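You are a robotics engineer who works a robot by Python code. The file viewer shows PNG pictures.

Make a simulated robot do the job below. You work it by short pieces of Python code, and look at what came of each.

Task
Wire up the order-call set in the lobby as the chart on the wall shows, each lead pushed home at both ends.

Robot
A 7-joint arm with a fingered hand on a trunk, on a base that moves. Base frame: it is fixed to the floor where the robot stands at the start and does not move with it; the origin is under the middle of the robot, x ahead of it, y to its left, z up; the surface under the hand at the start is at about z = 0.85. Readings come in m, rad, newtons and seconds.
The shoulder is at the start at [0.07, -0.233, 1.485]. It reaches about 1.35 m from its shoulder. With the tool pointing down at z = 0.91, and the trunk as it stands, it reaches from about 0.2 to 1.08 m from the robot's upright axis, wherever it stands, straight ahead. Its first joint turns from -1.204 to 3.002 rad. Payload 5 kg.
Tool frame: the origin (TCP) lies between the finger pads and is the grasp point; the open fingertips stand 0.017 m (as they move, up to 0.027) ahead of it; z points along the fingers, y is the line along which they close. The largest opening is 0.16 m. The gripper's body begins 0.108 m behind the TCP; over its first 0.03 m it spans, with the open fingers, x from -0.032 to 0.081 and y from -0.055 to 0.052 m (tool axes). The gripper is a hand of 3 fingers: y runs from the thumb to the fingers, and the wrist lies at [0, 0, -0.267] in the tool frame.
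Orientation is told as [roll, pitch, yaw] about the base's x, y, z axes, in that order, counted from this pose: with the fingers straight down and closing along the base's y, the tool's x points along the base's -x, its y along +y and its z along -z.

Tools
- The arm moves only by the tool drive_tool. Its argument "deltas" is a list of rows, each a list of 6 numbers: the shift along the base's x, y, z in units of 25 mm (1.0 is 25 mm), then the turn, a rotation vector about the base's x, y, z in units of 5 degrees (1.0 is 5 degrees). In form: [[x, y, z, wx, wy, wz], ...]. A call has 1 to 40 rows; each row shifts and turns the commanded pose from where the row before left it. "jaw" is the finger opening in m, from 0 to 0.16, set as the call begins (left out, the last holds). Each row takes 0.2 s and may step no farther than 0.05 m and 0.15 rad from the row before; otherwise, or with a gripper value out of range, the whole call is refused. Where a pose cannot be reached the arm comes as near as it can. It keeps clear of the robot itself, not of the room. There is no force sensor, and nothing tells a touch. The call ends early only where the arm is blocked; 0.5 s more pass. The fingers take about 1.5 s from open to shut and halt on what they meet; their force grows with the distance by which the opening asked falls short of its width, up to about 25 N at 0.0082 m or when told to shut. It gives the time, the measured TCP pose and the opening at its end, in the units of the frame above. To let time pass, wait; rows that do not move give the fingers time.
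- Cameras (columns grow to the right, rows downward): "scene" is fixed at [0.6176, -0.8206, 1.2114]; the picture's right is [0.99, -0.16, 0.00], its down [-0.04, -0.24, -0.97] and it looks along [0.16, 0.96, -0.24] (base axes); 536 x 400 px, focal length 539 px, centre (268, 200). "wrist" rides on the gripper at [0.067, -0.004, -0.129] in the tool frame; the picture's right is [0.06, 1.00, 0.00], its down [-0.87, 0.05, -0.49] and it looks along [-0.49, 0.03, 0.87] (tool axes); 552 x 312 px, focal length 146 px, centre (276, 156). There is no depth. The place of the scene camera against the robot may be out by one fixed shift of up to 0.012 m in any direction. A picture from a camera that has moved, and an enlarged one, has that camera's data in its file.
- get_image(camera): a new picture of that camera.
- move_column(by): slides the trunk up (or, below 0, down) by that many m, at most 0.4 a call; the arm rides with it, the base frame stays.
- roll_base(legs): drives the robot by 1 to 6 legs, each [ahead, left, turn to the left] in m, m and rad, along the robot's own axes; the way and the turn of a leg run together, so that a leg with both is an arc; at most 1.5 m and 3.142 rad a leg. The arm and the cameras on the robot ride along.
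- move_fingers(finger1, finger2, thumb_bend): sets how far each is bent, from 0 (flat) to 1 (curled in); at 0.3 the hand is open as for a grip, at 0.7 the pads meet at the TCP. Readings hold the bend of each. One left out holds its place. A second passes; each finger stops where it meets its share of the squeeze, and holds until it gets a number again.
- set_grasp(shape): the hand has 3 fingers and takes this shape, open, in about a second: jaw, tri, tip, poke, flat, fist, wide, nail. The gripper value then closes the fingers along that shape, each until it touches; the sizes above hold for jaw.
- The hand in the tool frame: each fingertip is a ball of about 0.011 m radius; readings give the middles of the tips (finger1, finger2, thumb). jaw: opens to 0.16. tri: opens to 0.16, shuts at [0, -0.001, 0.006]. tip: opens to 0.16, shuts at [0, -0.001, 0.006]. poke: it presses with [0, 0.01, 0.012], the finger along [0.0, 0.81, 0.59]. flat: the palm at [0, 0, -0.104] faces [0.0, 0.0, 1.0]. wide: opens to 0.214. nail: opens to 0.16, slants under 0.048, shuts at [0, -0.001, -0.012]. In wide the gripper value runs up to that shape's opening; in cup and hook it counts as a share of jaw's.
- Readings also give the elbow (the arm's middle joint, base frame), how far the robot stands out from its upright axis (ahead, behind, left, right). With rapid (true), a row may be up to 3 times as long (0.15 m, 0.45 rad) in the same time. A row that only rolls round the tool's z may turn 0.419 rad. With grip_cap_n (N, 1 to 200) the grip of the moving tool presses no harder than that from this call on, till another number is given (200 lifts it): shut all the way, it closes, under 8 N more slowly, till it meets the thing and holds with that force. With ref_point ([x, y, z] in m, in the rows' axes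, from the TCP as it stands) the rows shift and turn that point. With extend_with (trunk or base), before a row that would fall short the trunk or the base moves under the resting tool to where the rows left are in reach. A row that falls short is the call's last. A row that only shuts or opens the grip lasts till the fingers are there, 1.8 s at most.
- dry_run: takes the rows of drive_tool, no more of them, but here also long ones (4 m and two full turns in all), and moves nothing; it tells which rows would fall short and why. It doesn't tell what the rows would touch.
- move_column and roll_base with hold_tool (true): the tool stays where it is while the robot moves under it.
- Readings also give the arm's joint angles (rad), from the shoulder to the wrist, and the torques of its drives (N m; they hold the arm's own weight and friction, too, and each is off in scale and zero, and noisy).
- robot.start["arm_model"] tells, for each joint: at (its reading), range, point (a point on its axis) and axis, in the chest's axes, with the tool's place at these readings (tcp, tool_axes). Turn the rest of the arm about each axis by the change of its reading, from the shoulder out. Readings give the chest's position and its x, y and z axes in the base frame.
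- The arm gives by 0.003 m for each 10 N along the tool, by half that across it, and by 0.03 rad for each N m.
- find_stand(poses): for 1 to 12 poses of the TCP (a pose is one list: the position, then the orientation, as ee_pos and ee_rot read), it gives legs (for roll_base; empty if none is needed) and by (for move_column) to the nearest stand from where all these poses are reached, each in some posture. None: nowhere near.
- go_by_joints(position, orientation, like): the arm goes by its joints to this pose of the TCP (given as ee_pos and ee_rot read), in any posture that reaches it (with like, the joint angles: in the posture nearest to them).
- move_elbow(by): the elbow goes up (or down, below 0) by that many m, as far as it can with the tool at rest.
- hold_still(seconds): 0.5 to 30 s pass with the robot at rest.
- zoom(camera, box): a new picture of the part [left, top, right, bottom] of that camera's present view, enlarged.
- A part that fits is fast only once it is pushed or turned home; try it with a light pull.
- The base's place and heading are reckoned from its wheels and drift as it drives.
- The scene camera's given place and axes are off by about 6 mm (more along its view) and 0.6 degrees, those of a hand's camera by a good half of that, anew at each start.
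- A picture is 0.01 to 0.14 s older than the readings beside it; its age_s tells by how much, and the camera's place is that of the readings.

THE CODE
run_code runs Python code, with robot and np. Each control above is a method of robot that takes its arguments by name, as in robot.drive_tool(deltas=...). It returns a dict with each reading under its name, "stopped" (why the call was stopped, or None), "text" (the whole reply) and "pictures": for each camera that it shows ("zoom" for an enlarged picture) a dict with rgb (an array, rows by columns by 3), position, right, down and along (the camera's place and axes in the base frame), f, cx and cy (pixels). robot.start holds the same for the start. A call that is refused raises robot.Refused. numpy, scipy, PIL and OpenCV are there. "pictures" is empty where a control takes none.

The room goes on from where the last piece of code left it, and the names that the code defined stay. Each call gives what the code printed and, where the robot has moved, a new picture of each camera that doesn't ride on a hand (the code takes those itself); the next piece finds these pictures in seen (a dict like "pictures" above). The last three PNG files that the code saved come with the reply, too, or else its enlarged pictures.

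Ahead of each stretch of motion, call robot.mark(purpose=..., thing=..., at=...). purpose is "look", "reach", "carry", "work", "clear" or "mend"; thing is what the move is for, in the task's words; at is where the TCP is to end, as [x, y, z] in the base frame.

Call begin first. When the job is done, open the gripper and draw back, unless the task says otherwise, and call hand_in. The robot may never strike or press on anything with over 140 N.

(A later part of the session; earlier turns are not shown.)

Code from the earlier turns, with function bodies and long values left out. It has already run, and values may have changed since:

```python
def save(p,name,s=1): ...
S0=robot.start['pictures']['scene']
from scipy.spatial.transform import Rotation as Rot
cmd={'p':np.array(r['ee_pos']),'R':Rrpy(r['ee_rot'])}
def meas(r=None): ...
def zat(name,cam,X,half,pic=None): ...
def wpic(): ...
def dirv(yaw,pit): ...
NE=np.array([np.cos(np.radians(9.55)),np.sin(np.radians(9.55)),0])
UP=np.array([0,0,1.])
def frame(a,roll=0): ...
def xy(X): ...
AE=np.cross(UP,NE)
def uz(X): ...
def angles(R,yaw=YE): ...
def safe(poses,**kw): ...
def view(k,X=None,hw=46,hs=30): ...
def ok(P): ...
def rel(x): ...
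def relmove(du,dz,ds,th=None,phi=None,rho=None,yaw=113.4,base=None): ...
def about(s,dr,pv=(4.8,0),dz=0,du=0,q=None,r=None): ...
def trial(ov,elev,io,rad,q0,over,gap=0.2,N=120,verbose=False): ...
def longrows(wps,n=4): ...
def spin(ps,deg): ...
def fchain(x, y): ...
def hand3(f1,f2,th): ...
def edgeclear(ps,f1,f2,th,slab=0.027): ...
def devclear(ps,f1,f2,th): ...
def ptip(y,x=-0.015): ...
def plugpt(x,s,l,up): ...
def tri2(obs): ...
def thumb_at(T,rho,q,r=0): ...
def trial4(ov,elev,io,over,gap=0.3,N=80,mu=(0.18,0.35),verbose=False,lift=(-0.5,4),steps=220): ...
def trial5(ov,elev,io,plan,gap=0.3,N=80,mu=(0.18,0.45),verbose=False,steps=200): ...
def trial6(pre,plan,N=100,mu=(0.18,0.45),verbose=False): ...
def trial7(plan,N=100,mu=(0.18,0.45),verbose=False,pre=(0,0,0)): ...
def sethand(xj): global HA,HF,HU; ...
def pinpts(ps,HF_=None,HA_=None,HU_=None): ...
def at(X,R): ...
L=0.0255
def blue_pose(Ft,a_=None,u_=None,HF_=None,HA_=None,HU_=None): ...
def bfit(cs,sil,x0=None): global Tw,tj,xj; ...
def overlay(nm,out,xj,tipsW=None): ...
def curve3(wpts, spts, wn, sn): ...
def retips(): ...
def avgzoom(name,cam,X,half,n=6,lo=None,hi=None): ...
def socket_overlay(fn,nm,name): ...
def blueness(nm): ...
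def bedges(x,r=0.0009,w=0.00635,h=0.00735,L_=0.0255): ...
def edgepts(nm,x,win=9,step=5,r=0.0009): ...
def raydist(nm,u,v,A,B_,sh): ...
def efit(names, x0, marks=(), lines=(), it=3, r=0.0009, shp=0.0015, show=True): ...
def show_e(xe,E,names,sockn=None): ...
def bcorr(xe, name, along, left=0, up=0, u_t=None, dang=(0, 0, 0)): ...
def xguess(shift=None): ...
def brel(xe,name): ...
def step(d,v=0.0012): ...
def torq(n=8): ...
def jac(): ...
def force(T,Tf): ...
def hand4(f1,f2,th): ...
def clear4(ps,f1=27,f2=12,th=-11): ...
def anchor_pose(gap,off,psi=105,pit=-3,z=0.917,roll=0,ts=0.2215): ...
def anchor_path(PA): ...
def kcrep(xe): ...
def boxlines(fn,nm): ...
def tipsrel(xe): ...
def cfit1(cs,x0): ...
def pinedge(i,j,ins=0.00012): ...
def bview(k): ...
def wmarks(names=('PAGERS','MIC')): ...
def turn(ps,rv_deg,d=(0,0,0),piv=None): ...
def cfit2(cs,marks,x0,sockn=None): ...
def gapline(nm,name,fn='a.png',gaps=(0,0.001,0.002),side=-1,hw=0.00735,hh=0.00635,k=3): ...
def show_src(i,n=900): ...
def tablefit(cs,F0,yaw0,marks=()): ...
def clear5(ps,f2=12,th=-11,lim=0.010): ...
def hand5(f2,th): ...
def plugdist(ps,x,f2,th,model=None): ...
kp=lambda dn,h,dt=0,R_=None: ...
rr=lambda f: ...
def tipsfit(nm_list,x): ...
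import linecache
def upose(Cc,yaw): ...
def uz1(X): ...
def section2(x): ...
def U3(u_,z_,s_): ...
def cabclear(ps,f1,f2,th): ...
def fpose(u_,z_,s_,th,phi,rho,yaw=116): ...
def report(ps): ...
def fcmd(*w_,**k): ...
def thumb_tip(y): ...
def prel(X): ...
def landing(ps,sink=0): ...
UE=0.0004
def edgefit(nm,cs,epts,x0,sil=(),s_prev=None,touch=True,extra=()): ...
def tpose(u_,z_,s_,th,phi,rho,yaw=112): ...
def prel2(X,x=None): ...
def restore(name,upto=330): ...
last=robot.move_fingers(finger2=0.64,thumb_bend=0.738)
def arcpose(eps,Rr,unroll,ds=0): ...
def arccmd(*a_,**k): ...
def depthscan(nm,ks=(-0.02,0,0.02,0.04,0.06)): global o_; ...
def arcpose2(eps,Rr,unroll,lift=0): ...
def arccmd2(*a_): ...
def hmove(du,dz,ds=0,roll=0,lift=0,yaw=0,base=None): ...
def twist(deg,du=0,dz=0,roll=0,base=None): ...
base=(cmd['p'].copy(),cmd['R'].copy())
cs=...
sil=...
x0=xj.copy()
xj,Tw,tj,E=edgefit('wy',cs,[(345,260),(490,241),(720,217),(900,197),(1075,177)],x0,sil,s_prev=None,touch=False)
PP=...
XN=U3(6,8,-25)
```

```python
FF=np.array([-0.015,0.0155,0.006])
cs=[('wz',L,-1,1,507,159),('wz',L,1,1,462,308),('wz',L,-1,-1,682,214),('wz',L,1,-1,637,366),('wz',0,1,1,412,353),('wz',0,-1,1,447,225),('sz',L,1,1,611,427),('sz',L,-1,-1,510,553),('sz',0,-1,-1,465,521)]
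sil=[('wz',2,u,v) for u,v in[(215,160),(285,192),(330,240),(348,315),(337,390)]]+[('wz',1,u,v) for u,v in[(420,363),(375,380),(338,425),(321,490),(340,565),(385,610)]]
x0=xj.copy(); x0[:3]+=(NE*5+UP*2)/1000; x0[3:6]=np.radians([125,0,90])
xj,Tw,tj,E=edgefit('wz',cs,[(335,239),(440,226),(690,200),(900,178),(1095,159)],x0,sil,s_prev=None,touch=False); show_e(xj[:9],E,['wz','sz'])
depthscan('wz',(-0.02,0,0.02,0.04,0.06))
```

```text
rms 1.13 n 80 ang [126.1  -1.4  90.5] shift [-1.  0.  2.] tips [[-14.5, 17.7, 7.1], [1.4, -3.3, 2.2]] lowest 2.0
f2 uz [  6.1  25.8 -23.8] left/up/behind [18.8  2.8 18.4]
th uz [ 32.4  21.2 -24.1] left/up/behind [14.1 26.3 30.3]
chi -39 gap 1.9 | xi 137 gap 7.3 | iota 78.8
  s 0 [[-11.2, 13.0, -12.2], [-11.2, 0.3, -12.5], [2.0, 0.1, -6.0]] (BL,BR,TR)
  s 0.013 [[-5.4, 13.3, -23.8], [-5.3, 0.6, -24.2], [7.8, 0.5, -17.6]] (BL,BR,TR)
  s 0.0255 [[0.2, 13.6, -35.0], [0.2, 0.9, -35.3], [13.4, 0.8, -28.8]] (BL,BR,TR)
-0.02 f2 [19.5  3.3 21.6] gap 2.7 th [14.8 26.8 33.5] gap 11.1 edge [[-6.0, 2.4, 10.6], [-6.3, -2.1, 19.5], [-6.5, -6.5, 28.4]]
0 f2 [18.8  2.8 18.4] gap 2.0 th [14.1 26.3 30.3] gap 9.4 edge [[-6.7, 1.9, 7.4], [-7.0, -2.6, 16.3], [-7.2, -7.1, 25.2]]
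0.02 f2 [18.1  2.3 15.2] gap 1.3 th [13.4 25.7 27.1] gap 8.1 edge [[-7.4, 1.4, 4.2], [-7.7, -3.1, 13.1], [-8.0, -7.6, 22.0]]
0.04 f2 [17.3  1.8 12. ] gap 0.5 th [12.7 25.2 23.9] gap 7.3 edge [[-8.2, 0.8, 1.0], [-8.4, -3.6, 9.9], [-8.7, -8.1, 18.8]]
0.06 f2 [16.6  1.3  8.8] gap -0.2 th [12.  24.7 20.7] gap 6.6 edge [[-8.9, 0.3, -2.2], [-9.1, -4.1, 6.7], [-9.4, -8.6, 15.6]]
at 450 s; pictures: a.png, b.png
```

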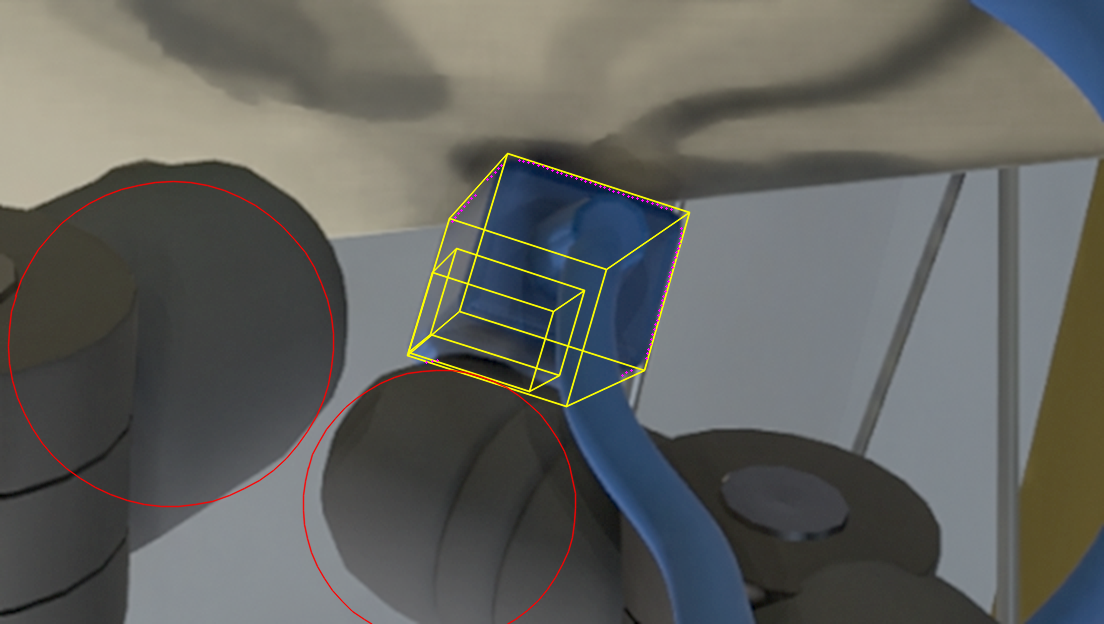

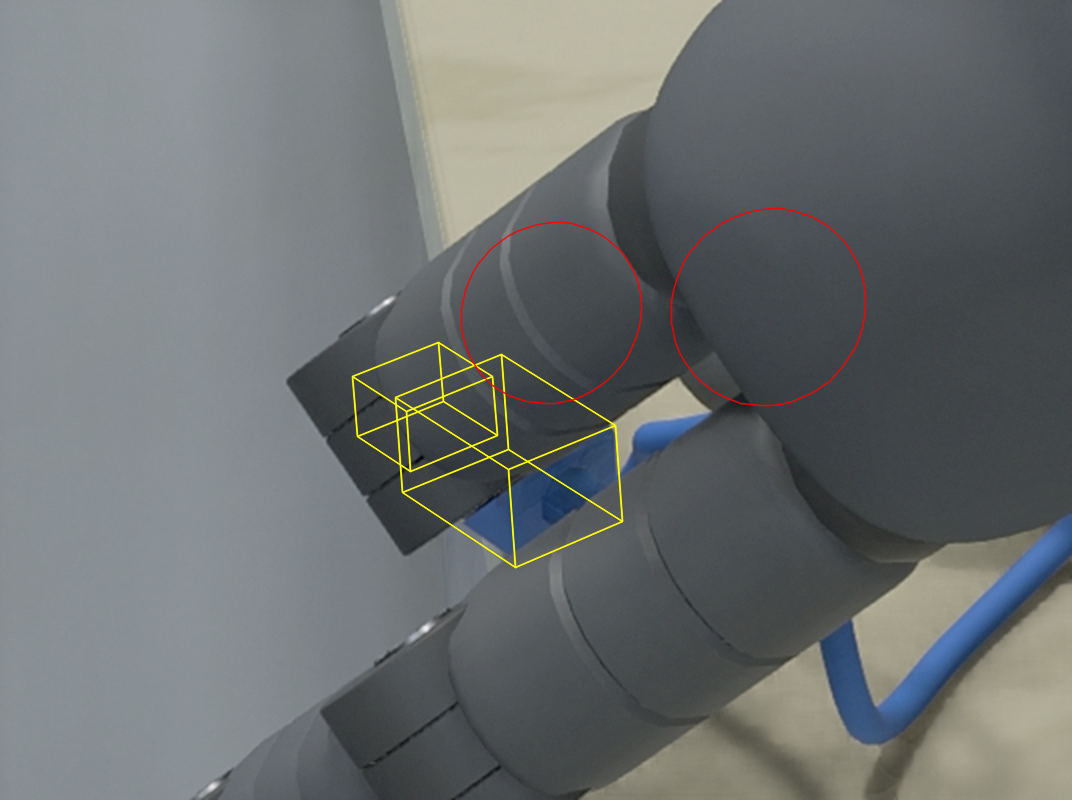

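```python
cs=[c for c in cs if not(c[0]=='sz' and c[1]==0) and not (c[0]=='sz' and c[2]==-1)]
xj,Tw,tj,E=edgefit('wz',cs,[(335,239),(440,226),(690,200),(900,178),(1095,159)],xj,sil,s_prev=None,touch=False,extra=('sz',)); show_e(xj[:9],E,['wz','sz'])
depthscan('wz',(-0.02,0,0.02,0.04))
xn=xj[:9].copy(); p,R=meas()
nm_,P_,rad_=hand3(91,tj[0][1]*1000,-4.2)
for k_,q,r_ in zip(nm_,P_,rad_):
    if k_ in('f2a','f2N'): X=p+xj[6:9]+R@q; v=prel2(X,xn); print(k_,v,uz(X),'gap %.1f'%(np.linalg.norm(np.maximum(np.abs(v-[0,0,12.75])-[6.35,7.35,12.75],0))-r_*1000))
avgzoom('wz2','wrist',XN+UP*0.004,24,n=6,lo=0,hi=90)
```

```text
rms 0.41 n 94 ang [125.9  -0.8  90.5] shift [-0.8  0.4  2.1] tips [[-14.5, 17.7, 7.1], [1.4, -3.3, 2.2]] lowest 1.9
f2 uz [  6.3  25.9 -23.5] left/up/behind [18.8  2.8 18.2]
th uz [ 32.7  21.4 -23.8] left/up/behind [14.3 26.3 30.2]
chi -39 gap 1.9 | xi 137 gap 7.3 | iota 79.2
  s 0 [[-10.9, 13.3, -11.8], [-10.9, 0.6, -12.1], [2.3, 0.5, -5.5]] (BL,BR,TR)
  s 0.013 [[-5.1, 13.5, -23.5], [-5.1, 0.8, -23.7], [8.0, 0.7, -17.2]] (BL,BR,TR)
  s 0.0255 [[0.5, 13.7, -34.7], [0.4, 1.0, -34.9], [13.6, 0.8, -28.4]] (BL,BR,TR)
-0.02 f2 [19.5  3.3 21.4] gap 2.7 th [15.  26.8 33.4] gap 11.1 edge [[-6.3, 2.0, 10.8], [-6.4, -2.4, 19.8], [-6.6, -6.9, 28.8]]
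0 f2 [18.8  2.8 18.2] gap 2.0 th [14.3 26.3 30.2] gap 9.5 edge [[-7.0, 1.5, 7.7], [-7.2, -3.0, 16.6], [-7.3, -7.4, 25.6]]
0.02 f2 [18.   2.3 15. ] gap 1.2 th [13.5 25.7 27. ] gap 8.2 edge [[-7.8, 1.0, 4.5], [-7.9, -3.5, 13.4], [-8.1, -7.9, 22.4]]
0.04 f2 [17.2  1.7 11.8] gap 0.3 th [12.8 25.2 23.8] gap 7.4 edge [[-8.5, 0.4, 1.3], [-8.7, -4.0, 10.2], [-8.8, -8.5, 19.2]]
f2a [19.7  2.6 18.8] [  6.4  26.9 -24. ] gap 2.8
f2a [21.  -1.7 22. ] [  4.   28.2 -28.8] gap 3.7
f2a [22.2 -6.  25.3] [  1.6  29.5 -33.6] gap 4.3
f2a [ 23.4 -10.3  28.5] [ -0.8  30.8 -38.4] gap 5.6
f2a [ 24.6 -14.5  31.7] [ -3.2  32.  -43.2] gap 8.1
f2a [ 25.8 -18.8  35. ] [ -5.6  33.3 -48. ] gap 11.5
f2N [16.1  2.9  3.6] [ -0.   23.  -10.4] gap 9.2
f2N [ 6.8  5.7 10.7] [  5.6  13.8 -15.6] gap -0.1
at 450 s; pictures: a.png, b.png, wz2.png
```

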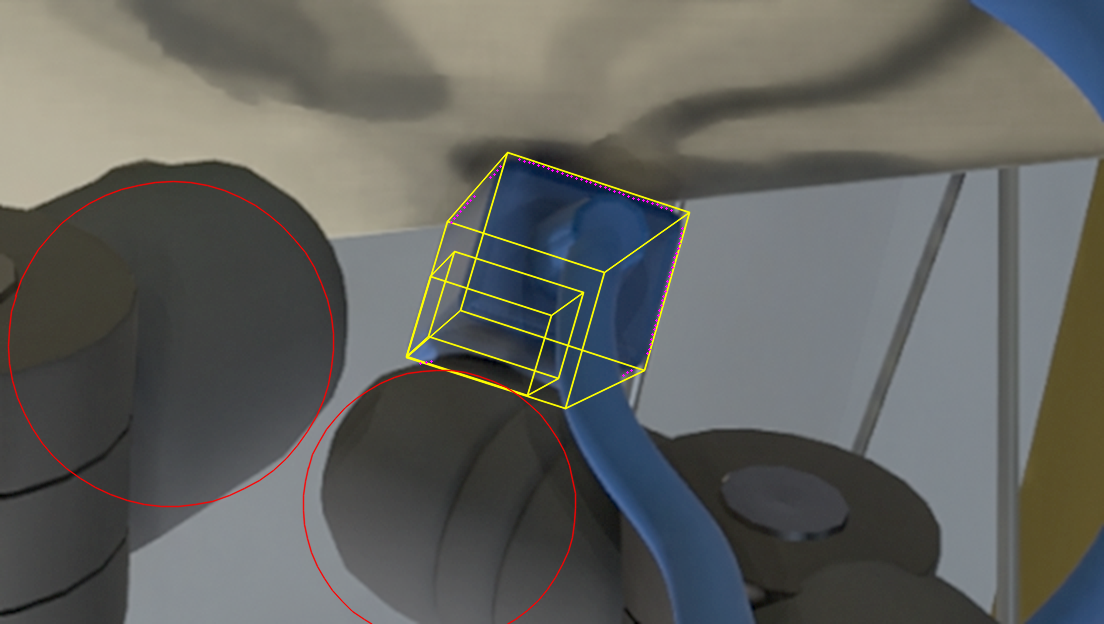

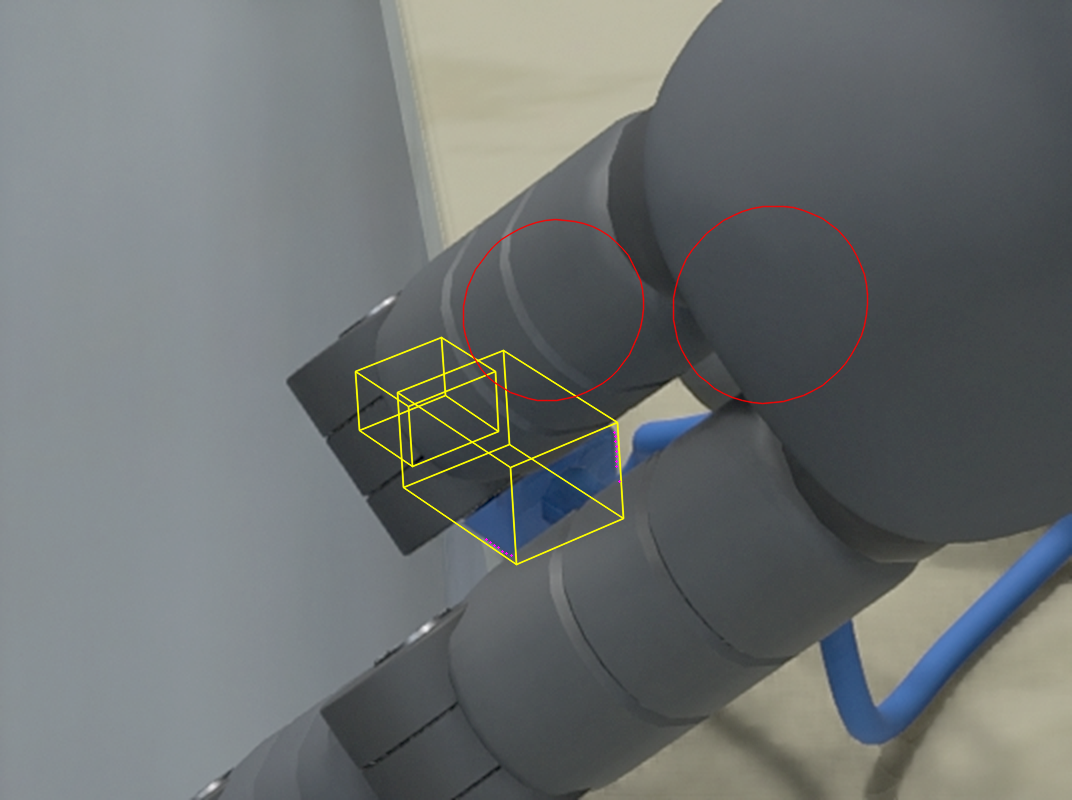

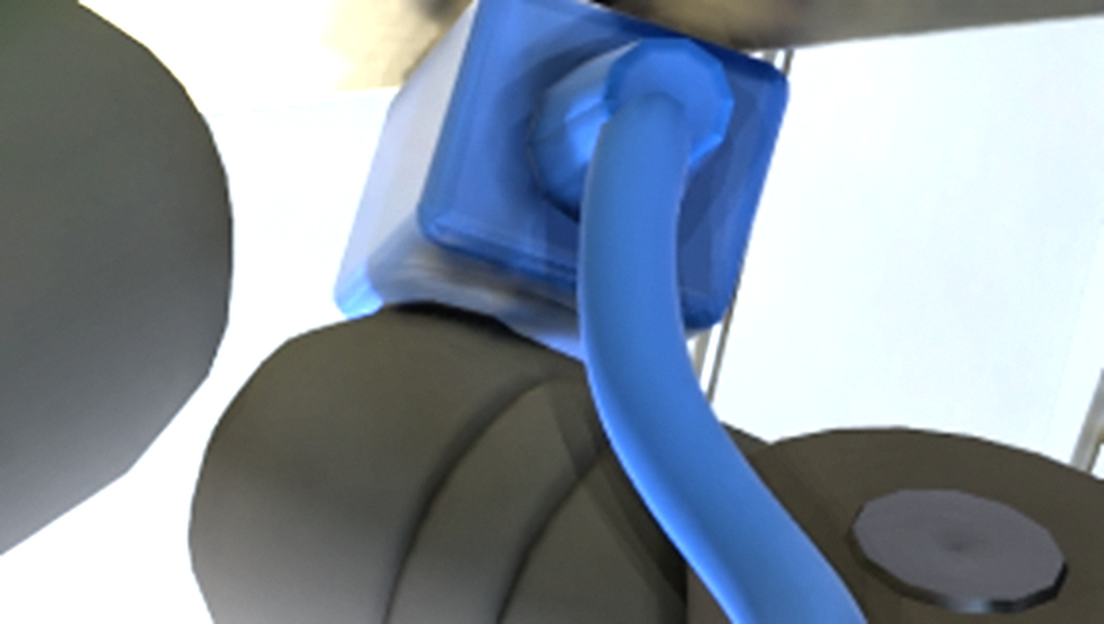

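```python
xn=xj[:9].copy(); xn[2]-=0.0007; xn[4]=0; a=dirv(xn[3],0); n,u=frame(a,xn[5])
p,R=meas(); dv=p+xj[6:9]-UP*0.0007-cmd['p']; FF=np.array([-0.015,0.0172,0.0065]); TT=np.array([0,-0.004,0.0015])
nm_,P_,rad_=hand3(91,17.2,-4); NC=P_[[i for i,k in enumerate(nm_) if k=='f2N'][1]]
def rot_about(pt,rolldeg,yawdeg=0,d=(0,0,0),base=None,lift=0):
    p0,R0_=base or (cmd['p'],cmd['R']); X=p0+R0_@pt
    R1=Rot.from_rotvec(UP*np.radians(yawdeg)).as_matrix()@Rot.from_rotvec(np.cross(UP,a)*np.radians(lift)).as_matrix()@Rot.from_rotvec(a*np.radians(rolldeg)).as_matrix()@R0_
    return (X+(NE*d[0]+UP*d[1]+AE*d[2])/1000-R1@pt,R1)
print(angles(cmd['R'],126).round(1))
for w_ in [(0,0),(-15,0),(-24,0),(-28,0),(-28,-8),(-28,-8,(8,0,0)),(-28,-15,(8,0,0))]:
    ps=rot_about(NC,*w_); q=(ps[0]+dv,ps[1]); print(w_,angles(ps[1],126+w_[1]).round(0),'ball',prel2(q[0]+q[1]@FF,xn),uz(q[0]+q[1]@FF),'nail',prel2(q[0]+q[1]@NC,xn),'th',uz(q[0]+q[1]@TT),{k:float(v) for k,v in edgeclear((q[0]-NE*UE,q[1]),91,17.2,-4).items() if v<12})
```

```text
[52.6  6.  -8.4]
(0, 0) [53.  6. -8.] ball [19.8  3.1 18.1] [  6.7  26.  -23.4] nail [ 7.   6.2 10.6] th [ 32.9  22.3 -23.4] {'th1': 8.6, 'thN': 8.3}
(-15, 0) [ 53.   6. -23.] ball [18.6 -0.1 18.1] [  3.8  24.8 -24.8] nail [ 7.   6.2 10.6] th [ 30.1  27.3 -24.8] {'f1b': 6.3, 'f1c': 6.3}
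(-24, 0) [ 53.   6. -32.] ball [17.4 -1.8 18.1] [  2.2  23.7 -25.6] nail [ 7.   6.2 10.6] th [ 27.9  29.8 -25.9] {'f1a': 11.3, 'f1b': 2.9, 'f1c': -1.2, 'f2a': 10.7, 'f2b': 10.7}
(-28, 0) [ 53.   6. -36.] ball [16.8 -2.5 18.1] [  1.6  23.1 -25.9] nail [ 7.   6.2 10.6] th [ 26.9  30.8 -26.4] {'f1a': 8.9, 'f1b': 1.8, 'f1c': -3.8, 'f2a': 9.1, 'f2b': 9.1}
(-28, -8) [ 53.   6. -36.] ball [16.8 -3.5 16.8] [  0.2  23.1 -25.2] nail [ 7.   6.2 10.6] th [ 25.1  30.8 -29.2] {'f1c': 9.0, 'f2a': 10.9, 'f2b': 11.8}
(-28, -8, (8, 0, 0)) [ 53.   6. -36.] ball [16.9  3.7 20.3] [  8.2  23.1 -25.2] nail [ 7.1 13.4 14.2] th [ 33.1  30.8 -29.2] {'f1a': 10.7, 'f1b': 7.9, 'f1c': 2.4, 'f2a': 7.6, 'f2b': 7.6}
(-28, -15, (8, 0, 0)) [ 53.   6. -36.] ball [16.9  3.  19.1] [  7.   23.1 -24.4] nail [ 7.1 13.4 14.2] th [ 31.3  30.8 -31.4] {'f2a': 8.9, 'f2b': 9.3}
at 450 s; pictures: none, as the robot has not moved
```

```python
import inspect
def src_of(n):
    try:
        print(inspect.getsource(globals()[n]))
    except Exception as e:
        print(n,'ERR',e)
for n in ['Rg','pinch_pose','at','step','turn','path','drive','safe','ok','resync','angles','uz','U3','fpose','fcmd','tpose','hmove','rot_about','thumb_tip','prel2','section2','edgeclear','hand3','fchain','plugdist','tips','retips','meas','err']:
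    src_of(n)
```

```text
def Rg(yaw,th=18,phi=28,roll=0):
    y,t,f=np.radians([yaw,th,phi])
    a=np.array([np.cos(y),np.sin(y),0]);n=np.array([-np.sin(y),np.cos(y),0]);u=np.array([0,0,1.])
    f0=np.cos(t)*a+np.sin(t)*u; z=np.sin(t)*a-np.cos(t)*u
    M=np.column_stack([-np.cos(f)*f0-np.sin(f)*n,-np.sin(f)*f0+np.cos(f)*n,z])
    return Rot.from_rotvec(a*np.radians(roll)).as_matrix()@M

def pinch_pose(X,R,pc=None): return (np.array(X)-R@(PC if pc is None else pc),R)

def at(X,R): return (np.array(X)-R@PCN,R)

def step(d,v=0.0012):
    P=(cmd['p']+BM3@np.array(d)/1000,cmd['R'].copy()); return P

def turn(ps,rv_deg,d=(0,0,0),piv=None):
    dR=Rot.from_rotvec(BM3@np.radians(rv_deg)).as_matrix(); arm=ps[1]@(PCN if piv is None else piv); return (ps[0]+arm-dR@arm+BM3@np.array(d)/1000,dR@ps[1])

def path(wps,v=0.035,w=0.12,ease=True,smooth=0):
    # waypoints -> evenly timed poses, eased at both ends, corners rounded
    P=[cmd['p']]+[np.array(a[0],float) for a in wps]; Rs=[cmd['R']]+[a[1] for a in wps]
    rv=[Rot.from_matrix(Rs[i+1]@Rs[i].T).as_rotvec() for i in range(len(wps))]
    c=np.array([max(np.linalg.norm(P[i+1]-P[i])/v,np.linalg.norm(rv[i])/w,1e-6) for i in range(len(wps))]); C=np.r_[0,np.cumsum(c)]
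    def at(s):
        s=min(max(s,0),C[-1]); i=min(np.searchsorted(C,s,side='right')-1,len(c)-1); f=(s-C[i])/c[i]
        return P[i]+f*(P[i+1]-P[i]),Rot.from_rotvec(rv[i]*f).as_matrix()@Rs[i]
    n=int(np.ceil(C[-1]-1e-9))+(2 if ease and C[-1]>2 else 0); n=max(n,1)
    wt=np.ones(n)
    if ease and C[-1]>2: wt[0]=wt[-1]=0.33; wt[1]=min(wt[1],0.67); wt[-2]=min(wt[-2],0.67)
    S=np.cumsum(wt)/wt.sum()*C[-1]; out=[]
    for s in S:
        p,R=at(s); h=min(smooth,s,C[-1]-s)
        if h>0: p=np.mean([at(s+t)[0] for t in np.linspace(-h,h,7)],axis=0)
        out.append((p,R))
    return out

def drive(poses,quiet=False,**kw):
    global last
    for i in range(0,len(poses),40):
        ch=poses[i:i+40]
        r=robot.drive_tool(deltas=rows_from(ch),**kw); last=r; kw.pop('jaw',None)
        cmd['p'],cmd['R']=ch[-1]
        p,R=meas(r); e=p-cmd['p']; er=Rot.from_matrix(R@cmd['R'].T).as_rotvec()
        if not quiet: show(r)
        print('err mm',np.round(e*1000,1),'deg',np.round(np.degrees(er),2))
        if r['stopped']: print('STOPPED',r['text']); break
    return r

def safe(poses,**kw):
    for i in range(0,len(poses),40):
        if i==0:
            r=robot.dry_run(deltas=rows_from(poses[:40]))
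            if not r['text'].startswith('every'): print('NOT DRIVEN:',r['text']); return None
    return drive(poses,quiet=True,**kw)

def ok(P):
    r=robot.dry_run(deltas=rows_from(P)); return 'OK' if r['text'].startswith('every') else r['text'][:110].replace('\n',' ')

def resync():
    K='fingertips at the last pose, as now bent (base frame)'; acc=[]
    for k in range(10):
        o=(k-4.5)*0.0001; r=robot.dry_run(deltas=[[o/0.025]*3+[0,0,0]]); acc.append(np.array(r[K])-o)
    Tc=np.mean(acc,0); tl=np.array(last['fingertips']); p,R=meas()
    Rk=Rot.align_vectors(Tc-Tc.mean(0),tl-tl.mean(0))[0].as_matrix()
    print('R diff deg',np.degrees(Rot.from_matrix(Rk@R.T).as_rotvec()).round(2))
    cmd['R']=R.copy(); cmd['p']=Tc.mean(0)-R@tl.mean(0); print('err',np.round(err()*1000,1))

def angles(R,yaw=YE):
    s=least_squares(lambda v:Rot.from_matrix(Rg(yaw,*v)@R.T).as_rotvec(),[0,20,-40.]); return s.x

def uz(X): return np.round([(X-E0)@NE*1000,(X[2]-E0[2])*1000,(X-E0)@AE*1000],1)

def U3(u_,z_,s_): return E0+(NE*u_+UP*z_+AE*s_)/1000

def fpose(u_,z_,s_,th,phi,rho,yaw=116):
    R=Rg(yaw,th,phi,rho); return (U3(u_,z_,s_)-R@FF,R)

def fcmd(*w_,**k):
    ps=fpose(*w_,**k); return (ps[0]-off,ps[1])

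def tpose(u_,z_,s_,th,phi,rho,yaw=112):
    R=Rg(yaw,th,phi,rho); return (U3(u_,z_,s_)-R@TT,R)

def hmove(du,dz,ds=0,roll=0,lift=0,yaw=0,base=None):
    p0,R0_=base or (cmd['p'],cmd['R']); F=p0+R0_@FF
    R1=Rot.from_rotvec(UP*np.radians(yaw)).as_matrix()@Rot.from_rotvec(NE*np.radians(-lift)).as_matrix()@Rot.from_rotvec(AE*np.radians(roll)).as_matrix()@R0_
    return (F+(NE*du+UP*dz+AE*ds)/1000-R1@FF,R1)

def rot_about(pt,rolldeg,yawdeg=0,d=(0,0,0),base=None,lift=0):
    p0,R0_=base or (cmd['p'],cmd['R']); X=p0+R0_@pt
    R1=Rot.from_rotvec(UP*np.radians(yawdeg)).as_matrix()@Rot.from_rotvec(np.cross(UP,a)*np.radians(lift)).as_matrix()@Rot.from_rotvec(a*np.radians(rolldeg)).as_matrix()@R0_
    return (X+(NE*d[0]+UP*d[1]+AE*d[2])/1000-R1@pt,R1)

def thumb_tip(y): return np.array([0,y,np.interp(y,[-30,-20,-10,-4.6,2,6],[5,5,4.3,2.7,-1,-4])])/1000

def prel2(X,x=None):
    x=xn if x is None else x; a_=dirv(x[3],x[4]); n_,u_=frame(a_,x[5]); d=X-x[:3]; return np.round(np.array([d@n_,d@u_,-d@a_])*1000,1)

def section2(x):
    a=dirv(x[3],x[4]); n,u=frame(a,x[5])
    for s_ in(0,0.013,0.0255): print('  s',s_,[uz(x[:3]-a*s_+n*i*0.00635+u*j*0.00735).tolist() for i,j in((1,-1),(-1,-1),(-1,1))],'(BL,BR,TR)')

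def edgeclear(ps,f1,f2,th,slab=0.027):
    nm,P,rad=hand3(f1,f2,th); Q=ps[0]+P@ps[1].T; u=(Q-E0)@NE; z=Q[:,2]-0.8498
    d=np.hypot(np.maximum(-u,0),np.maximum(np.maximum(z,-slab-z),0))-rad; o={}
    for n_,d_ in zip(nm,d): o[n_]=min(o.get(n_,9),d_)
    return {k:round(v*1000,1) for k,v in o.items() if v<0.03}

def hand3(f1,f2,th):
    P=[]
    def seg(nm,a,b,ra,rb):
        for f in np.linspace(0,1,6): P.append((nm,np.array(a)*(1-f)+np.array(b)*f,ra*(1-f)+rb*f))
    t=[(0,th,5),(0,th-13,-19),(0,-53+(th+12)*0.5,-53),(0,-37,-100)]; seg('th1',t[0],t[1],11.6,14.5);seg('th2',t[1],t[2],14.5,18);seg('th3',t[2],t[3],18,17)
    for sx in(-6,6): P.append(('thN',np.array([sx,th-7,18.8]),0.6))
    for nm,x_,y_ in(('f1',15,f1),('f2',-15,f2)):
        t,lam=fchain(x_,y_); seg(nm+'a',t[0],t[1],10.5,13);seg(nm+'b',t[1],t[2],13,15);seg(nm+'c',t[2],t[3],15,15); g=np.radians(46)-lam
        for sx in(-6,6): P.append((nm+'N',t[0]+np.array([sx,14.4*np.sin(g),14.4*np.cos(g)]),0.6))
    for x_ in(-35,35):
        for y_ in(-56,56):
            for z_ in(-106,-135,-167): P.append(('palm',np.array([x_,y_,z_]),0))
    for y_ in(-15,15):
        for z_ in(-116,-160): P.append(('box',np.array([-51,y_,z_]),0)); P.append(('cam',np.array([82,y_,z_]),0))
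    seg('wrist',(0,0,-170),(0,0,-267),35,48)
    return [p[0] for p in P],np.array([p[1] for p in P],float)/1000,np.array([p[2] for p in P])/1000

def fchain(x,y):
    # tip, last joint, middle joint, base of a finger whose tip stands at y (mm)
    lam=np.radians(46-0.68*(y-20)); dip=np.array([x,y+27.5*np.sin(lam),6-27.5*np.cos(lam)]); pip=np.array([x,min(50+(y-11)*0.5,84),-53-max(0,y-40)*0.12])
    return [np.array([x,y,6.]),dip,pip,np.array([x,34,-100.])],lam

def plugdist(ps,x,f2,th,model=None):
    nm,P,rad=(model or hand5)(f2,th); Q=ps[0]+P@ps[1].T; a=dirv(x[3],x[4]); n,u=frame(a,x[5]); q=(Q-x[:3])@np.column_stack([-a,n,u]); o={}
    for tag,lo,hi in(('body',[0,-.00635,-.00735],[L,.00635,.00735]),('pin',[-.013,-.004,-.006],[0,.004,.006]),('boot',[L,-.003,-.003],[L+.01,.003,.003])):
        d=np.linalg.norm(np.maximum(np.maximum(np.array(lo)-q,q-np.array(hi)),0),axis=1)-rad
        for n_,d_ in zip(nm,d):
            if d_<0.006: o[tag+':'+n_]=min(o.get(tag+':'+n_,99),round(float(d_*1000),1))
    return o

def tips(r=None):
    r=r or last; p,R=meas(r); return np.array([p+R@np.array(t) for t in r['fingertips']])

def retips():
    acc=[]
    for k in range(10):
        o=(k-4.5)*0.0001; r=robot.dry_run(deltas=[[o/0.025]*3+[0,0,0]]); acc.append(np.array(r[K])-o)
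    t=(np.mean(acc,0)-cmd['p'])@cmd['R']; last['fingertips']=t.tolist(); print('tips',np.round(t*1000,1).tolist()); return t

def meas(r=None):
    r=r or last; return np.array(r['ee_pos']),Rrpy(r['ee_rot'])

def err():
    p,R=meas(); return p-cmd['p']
at 450 s; pictures: none, as the robot has not moved
```

```python
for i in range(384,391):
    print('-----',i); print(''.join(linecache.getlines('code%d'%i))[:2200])
view('A0',U3(2,7,-5),hw=44,hs=24)
print('xn',uz(xn[:3]),np.degrees(xn[3:6]), 'dv',dv,'NC',NC,'a',a,'FF',FF,'TT',TT)
```

```text
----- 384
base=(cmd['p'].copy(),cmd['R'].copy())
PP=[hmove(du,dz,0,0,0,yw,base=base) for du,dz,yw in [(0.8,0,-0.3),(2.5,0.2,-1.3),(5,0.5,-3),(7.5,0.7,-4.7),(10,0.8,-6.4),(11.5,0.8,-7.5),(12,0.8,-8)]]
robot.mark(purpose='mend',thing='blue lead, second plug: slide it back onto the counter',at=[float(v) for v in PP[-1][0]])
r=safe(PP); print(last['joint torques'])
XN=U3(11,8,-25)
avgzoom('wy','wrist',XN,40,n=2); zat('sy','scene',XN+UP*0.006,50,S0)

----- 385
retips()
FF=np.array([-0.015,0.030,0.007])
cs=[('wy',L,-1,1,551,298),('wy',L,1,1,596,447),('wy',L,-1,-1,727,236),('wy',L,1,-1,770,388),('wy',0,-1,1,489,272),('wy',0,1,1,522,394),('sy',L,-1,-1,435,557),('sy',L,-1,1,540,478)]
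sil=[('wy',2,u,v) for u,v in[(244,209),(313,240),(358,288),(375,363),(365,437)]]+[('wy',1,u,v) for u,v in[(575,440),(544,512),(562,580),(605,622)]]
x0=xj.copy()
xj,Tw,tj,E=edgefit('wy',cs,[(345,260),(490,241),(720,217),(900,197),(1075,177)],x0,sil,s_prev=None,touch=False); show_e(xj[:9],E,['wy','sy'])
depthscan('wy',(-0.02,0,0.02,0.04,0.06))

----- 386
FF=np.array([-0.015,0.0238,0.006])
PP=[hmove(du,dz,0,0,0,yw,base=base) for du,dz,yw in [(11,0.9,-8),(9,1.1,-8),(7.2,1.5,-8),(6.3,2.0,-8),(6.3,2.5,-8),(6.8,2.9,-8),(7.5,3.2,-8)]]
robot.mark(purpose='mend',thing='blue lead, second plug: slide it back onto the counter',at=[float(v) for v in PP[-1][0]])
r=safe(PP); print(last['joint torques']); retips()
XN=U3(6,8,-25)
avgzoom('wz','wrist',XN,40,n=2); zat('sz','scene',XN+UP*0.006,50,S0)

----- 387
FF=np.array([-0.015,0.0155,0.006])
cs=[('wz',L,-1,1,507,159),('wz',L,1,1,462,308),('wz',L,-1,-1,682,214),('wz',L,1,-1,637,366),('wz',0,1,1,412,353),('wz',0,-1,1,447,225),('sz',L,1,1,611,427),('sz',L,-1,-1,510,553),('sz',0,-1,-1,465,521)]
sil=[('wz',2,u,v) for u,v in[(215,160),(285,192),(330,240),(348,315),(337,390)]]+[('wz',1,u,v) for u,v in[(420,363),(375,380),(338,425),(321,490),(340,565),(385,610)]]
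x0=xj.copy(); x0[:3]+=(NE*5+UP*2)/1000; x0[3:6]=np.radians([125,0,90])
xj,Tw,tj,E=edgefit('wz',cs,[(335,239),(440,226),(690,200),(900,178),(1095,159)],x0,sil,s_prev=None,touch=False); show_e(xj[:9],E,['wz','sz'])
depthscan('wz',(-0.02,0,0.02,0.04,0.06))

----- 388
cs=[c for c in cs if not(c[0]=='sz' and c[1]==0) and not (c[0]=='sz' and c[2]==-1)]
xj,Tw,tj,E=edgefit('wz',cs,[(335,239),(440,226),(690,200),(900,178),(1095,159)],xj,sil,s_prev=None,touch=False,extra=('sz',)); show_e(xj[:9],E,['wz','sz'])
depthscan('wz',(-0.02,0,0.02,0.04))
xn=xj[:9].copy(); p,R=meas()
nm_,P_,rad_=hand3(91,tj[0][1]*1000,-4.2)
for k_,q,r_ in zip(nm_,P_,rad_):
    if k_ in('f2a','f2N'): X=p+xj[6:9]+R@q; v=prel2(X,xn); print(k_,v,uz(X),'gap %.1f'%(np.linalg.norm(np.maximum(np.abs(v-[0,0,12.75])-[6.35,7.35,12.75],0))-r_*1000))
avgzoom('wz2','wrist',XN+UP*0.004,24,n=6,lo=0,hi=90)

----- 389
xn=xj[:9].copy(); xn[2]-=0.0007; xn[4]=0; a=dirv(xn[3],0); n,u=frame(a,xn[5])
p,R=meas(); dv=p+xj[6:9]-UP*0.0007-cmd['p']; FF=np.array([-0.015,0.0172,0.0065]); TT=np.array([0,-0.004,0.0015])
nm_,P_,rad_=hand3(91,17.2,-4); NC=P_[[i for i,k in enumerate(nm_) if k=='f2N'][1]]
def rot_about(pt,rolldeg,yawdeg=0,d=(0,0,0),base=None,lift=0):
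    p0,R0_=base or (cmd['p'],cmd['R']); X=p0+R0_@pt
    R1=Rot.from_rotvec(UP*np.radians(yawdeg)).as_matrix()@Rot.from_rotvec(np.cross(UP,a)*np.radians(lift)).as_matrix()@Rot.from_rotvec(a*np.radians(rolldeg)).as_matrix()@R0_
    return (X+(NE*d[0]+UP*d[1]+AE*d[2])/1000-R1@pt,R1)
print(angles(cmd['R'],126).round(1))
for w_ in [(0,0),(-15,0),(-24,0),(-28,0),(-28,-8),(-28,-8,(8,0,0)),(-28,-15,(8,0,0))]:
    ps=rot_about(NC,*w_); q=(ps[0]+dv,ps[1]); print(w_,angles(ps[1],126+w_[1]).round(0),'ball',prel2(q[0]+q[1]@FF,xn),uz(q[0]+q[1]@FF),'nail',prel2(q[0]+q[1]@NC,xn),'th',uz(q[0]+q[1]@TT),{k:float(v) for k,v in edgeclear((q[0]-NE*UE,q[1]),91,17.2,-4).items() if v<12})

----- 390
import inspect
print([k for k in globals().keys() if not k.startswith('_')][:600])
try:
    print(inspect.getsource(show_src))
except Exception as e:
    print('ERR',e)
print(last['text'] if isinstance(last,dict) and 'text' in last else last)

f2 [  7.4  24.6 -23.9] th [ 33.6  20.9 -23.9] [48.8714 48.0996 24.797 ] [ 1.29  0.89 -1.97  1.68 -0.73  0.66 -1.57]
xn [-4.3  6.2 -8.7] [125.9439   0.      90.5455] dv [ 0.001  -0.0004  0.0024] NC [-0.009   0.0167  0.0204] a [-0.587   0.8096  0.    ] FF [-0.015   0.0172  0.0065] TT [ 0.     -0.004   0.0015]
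at 450 s; pictures: wA0.png, sA0.png
```

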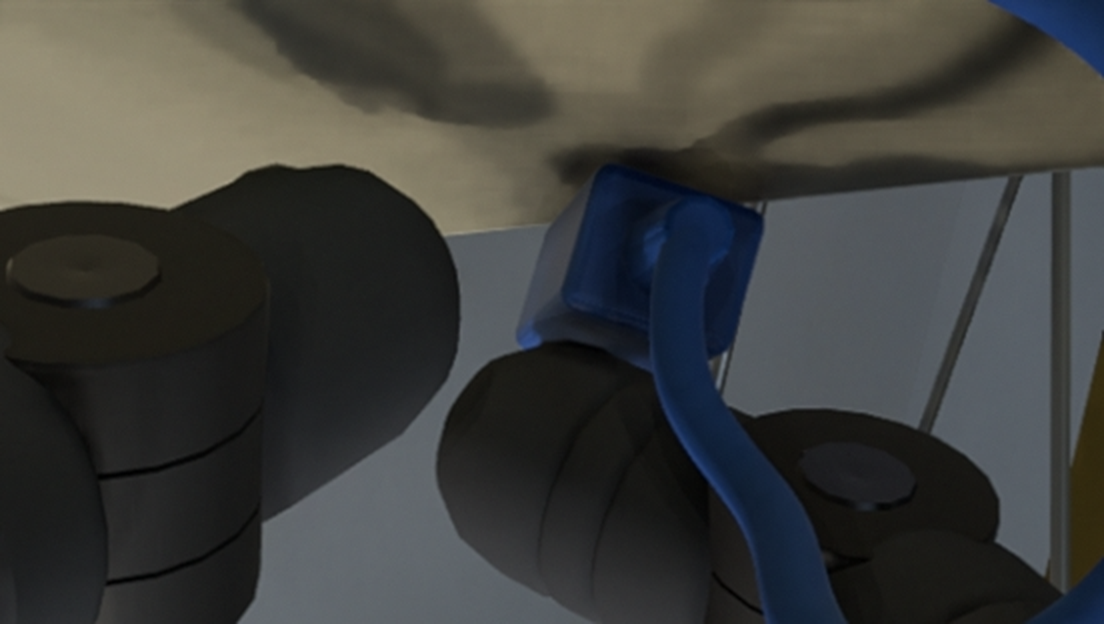

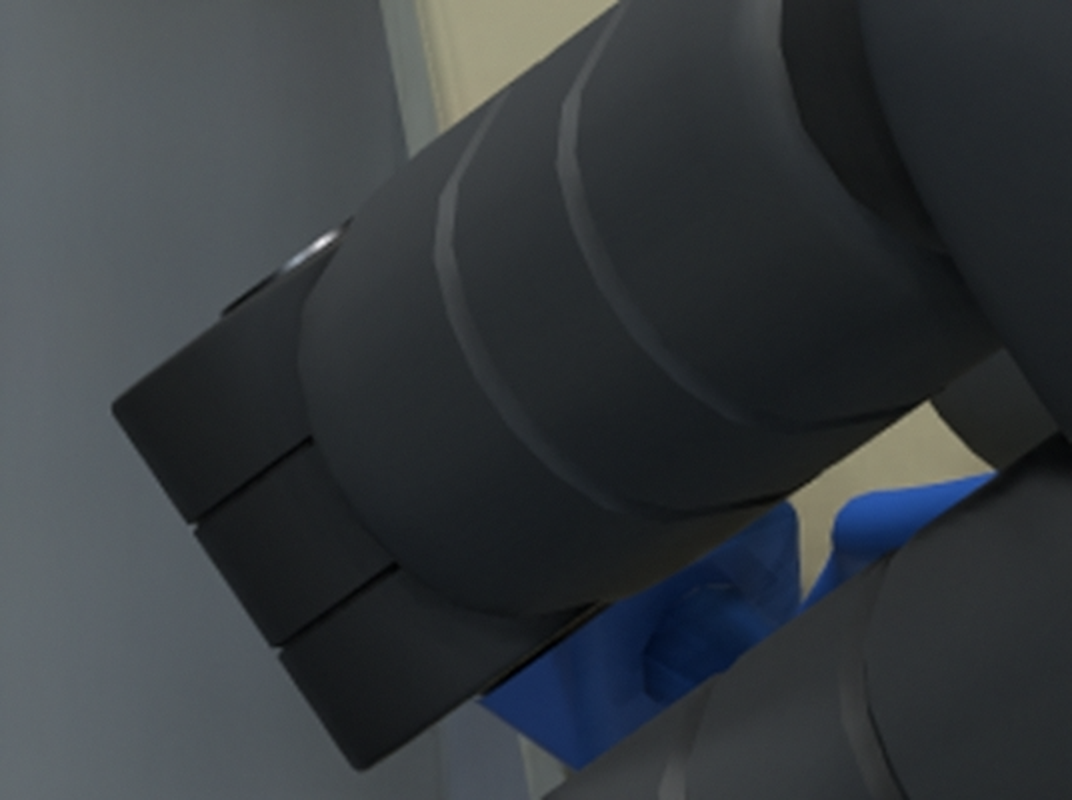

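```python
sc=robot.get_image(camera='scene')['pictures']['scene']; save(sc,'sc.png',2)
pw=wpic(); save(pw,'wr.png',2)
print(angles(cmd['R'],126).round(1))
for w_ in [(0,0),(-15,0),(-24,0),(-28,0),(-28,-8),(-28,-8,(8,0,0)),(-28,-15,(8,0,0))]:
    ps=rot_about(NC,*w_); q=(ps[0]+dv,ps[1]); print(w_,angles(ps[1],126+w_[1]).round(0),'ball',prel2(q[0]+q[1]@FF,xn),uz(q[0]+q[1]@FF),'nail',prel2(q[0]+q[1]@NC,xn),'th',uz(q[0]+q[1]@TT),{k:float(v) for k,v in edgeclear((q[0]-NE*UE,q[1]),91,17.2,-4).items() if v<12})
section2(xn)
```

```text
[52.6  6.  -8.4]
(0, 0) [53.  6. -8.] ball [19.8  3.1 18.1] [  6.7  26.  -23.4] nail [ 7.   6.2 10.6] th [ 32.9  22.3 -23.4] {'th1': 8.6, 'thN': 8.3}
(-15, 0) [ 53.   6. -23.] ball [18.6 -0.1 18.1] [  3.8  24.8 -24.8] nail [ 7.   6.2 10.6] th [ 30.1  27.3 -24.8] {'f1b': 6.3, 'f1c': 6.3}
(-24, 0) [ 53.   6. -32.] ball [17.4 -1.8 18.1] [  2.2  23.7 -25.6] nail [ 7.   6.2 10.6] th [ 27.9  29.8 -25.9] {'f1a': 11.3, 'f1b': 2.9, 'f1c': -1.2, 'f2a': 10.7, 'f2b': 10.7}
(-28, 0) [ 53.   6. -36.] ball [16.8 -2.5 18.1] [  1.6  23.1 -25.9] nail [ 7.   6.2 10.6] th [ 26.9  30.8 -26.4] {'f1a': 8.9, 'f1b': 1.8, 'f1c': -3.8, 'f2a': 9.1, 'f2b': 9.1}
(-28, -8) [ 53.   6. -36.] ball [16.8 -3.5 16.8] [  0.2  23.1 -25.2] nail [ 7.   6.2 10.6] th [ 25.1  30.8 -29.2] {'f1c': 9.0, 'f2a': 10.9, 'f2b': 11.8}
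(-28, -8, (8, 0, 0)) [ 53.   6. -36.] ball [16.9  3.7 20.3] [  8.2  23.1 -25.2] nail [ 7.1 13.4 14.2] th [ 33.1  30.8 -29.2] {'f1a': 10.7, 'f1b': 7.9, 'f1c': 2.4, 'f2a': 7.6, 'f2b': 7.6}
(-28, -15, (8, 0, 0)) [ 53.   6. -36.] ball [16.9  3.  19.1] [  7.   23.1 -24.4] nail [ 7.1 13.4 14.2] th [ 31.3  30.8 -31.4] {'f2a': 8.9, 'f2b': 9.3}
  s 0 [[-10.8, 12.6, -11.9], [-10.9, -0.1, -12.0], [2.2, -0.2, -5.4]] (BL,BR,TR)
  s 0.013 [[-5.1, 12.6, -23.6], [-5.2, -0.1, -23.6], [8.0, -0.2, -17.1]] (BL,BR,TR)
  s 0.0255 [[0.5, 12.6, -34.8], [0.4, -0.1, -34.8], [13.6, -0.2, -28.3]] (BL,BR,TR)
at 450 s; pictures: sc.png, wr.png
```

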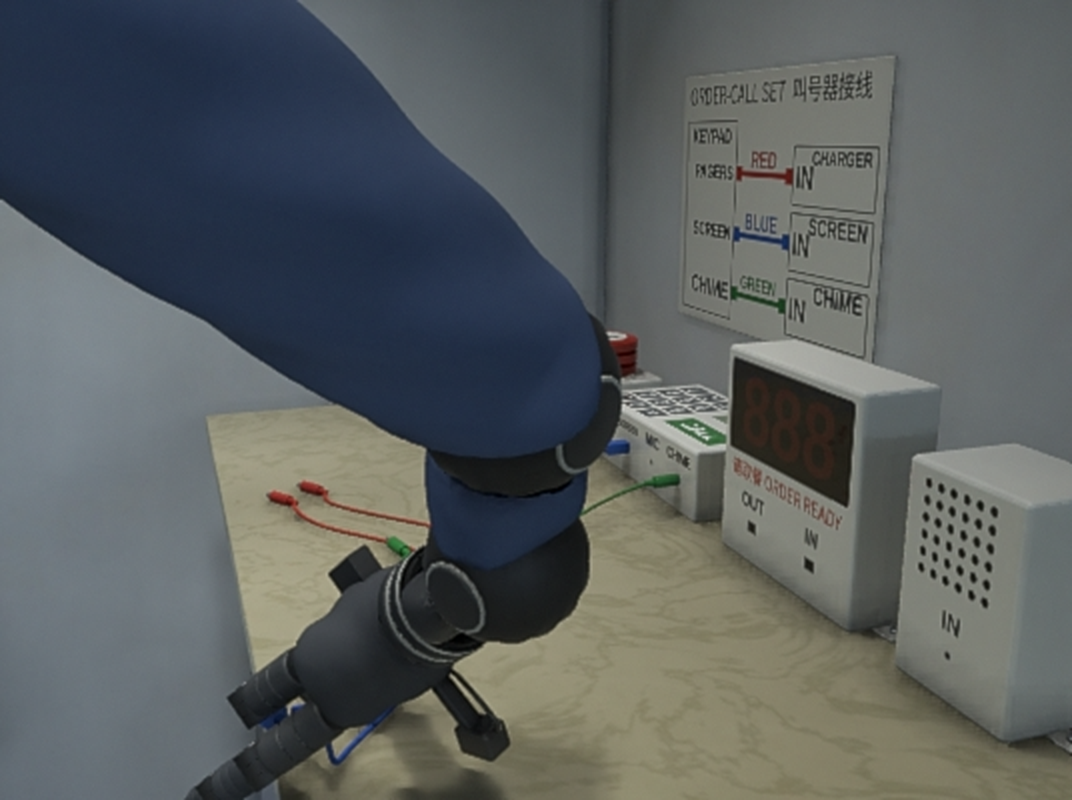

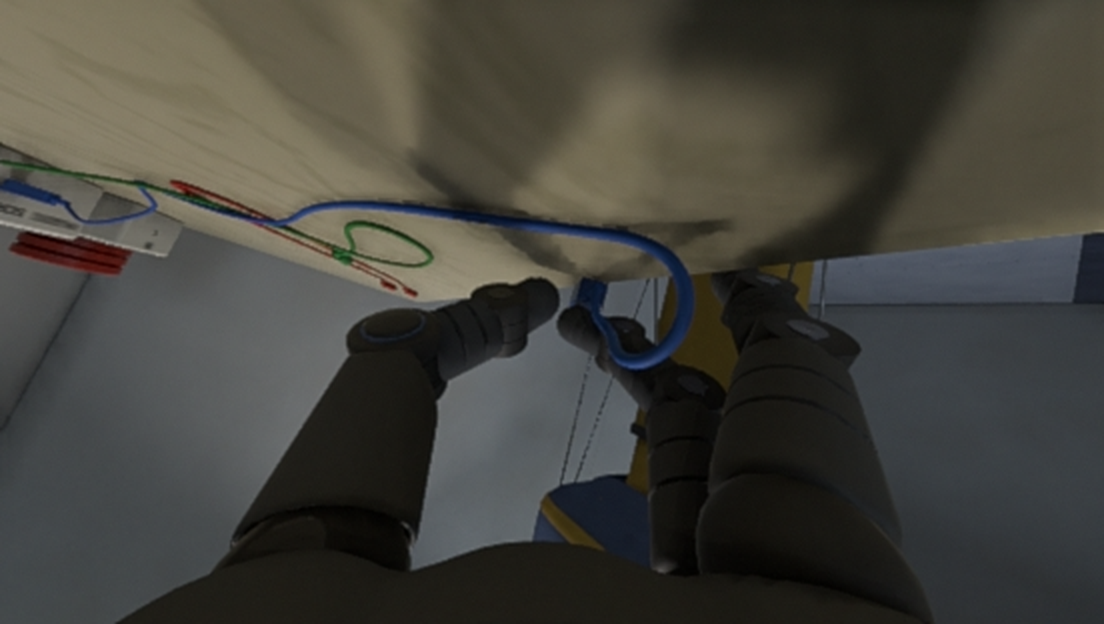

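```python
a=dirv(xn[3],0)
base=(cmd['p'].copy(),cmd['R'].copy())
fr=[0.04,0.14,0.28,0.43,0.58,0.72,0.85,0.95,1.0]
PP=[rot_about(NC,-28*f,-9*f,(0.8*f,-0.5*f,0),base=base) for f in fr]
print(ok(PP))
for ps in PP[-4:]:
    q=(ps[0]+dv,ps[1]); print('ball',prel2(q[0]+q[1]@FF,xn),{k:float(v) for k,v in edgeclear((q[0]-NE*UE,q[1]),91,17.2,-4).items() if v<12})
robot.mark(purpose='mend',thing='blue lead, second plug: slide it back onto the counter',at=[float(v) for v in PP[-1][0]])
r=safe(PP); print(last['joint torques'],last['bend']); retips()
XN=U3(4,8,-25)
avgzoom('wA1','wrist',XN,40,n=2); zat('sA1','scene',XN+UP*0.006,40,S0)
```

```text
OK
ball [17.6 -1.4 17.5] {'f1c': 10.4}
ball [17.  -2.1 17.2] {'f1c': 10.4, 'f2a': 11.4}
ball [16.6 -2.6 17.1] {'f1c': 9.7, 'f2a': 10.6, 'f2b': 11.7}
ball [16.3 -2.9 17. ] {'f1c': 9.5, 'f2a': 10.2, 'f2b': 11.3}
err mm [-0.6 -1.6  1. ] deg [ 0.38  0.03 -0.1 ]
[30.4, 14.97, 13.37, 4.99, 1.89, 0.47, 0.17] [0.3, 0.69, 0.73]
tips [[15.1, 91.3, 6.2], [-15.3, 13.3, 4.9], [-0.4, -4.7, 1.9]]
at 452 s; pictures: scene, wA1.png, sA1.png
```

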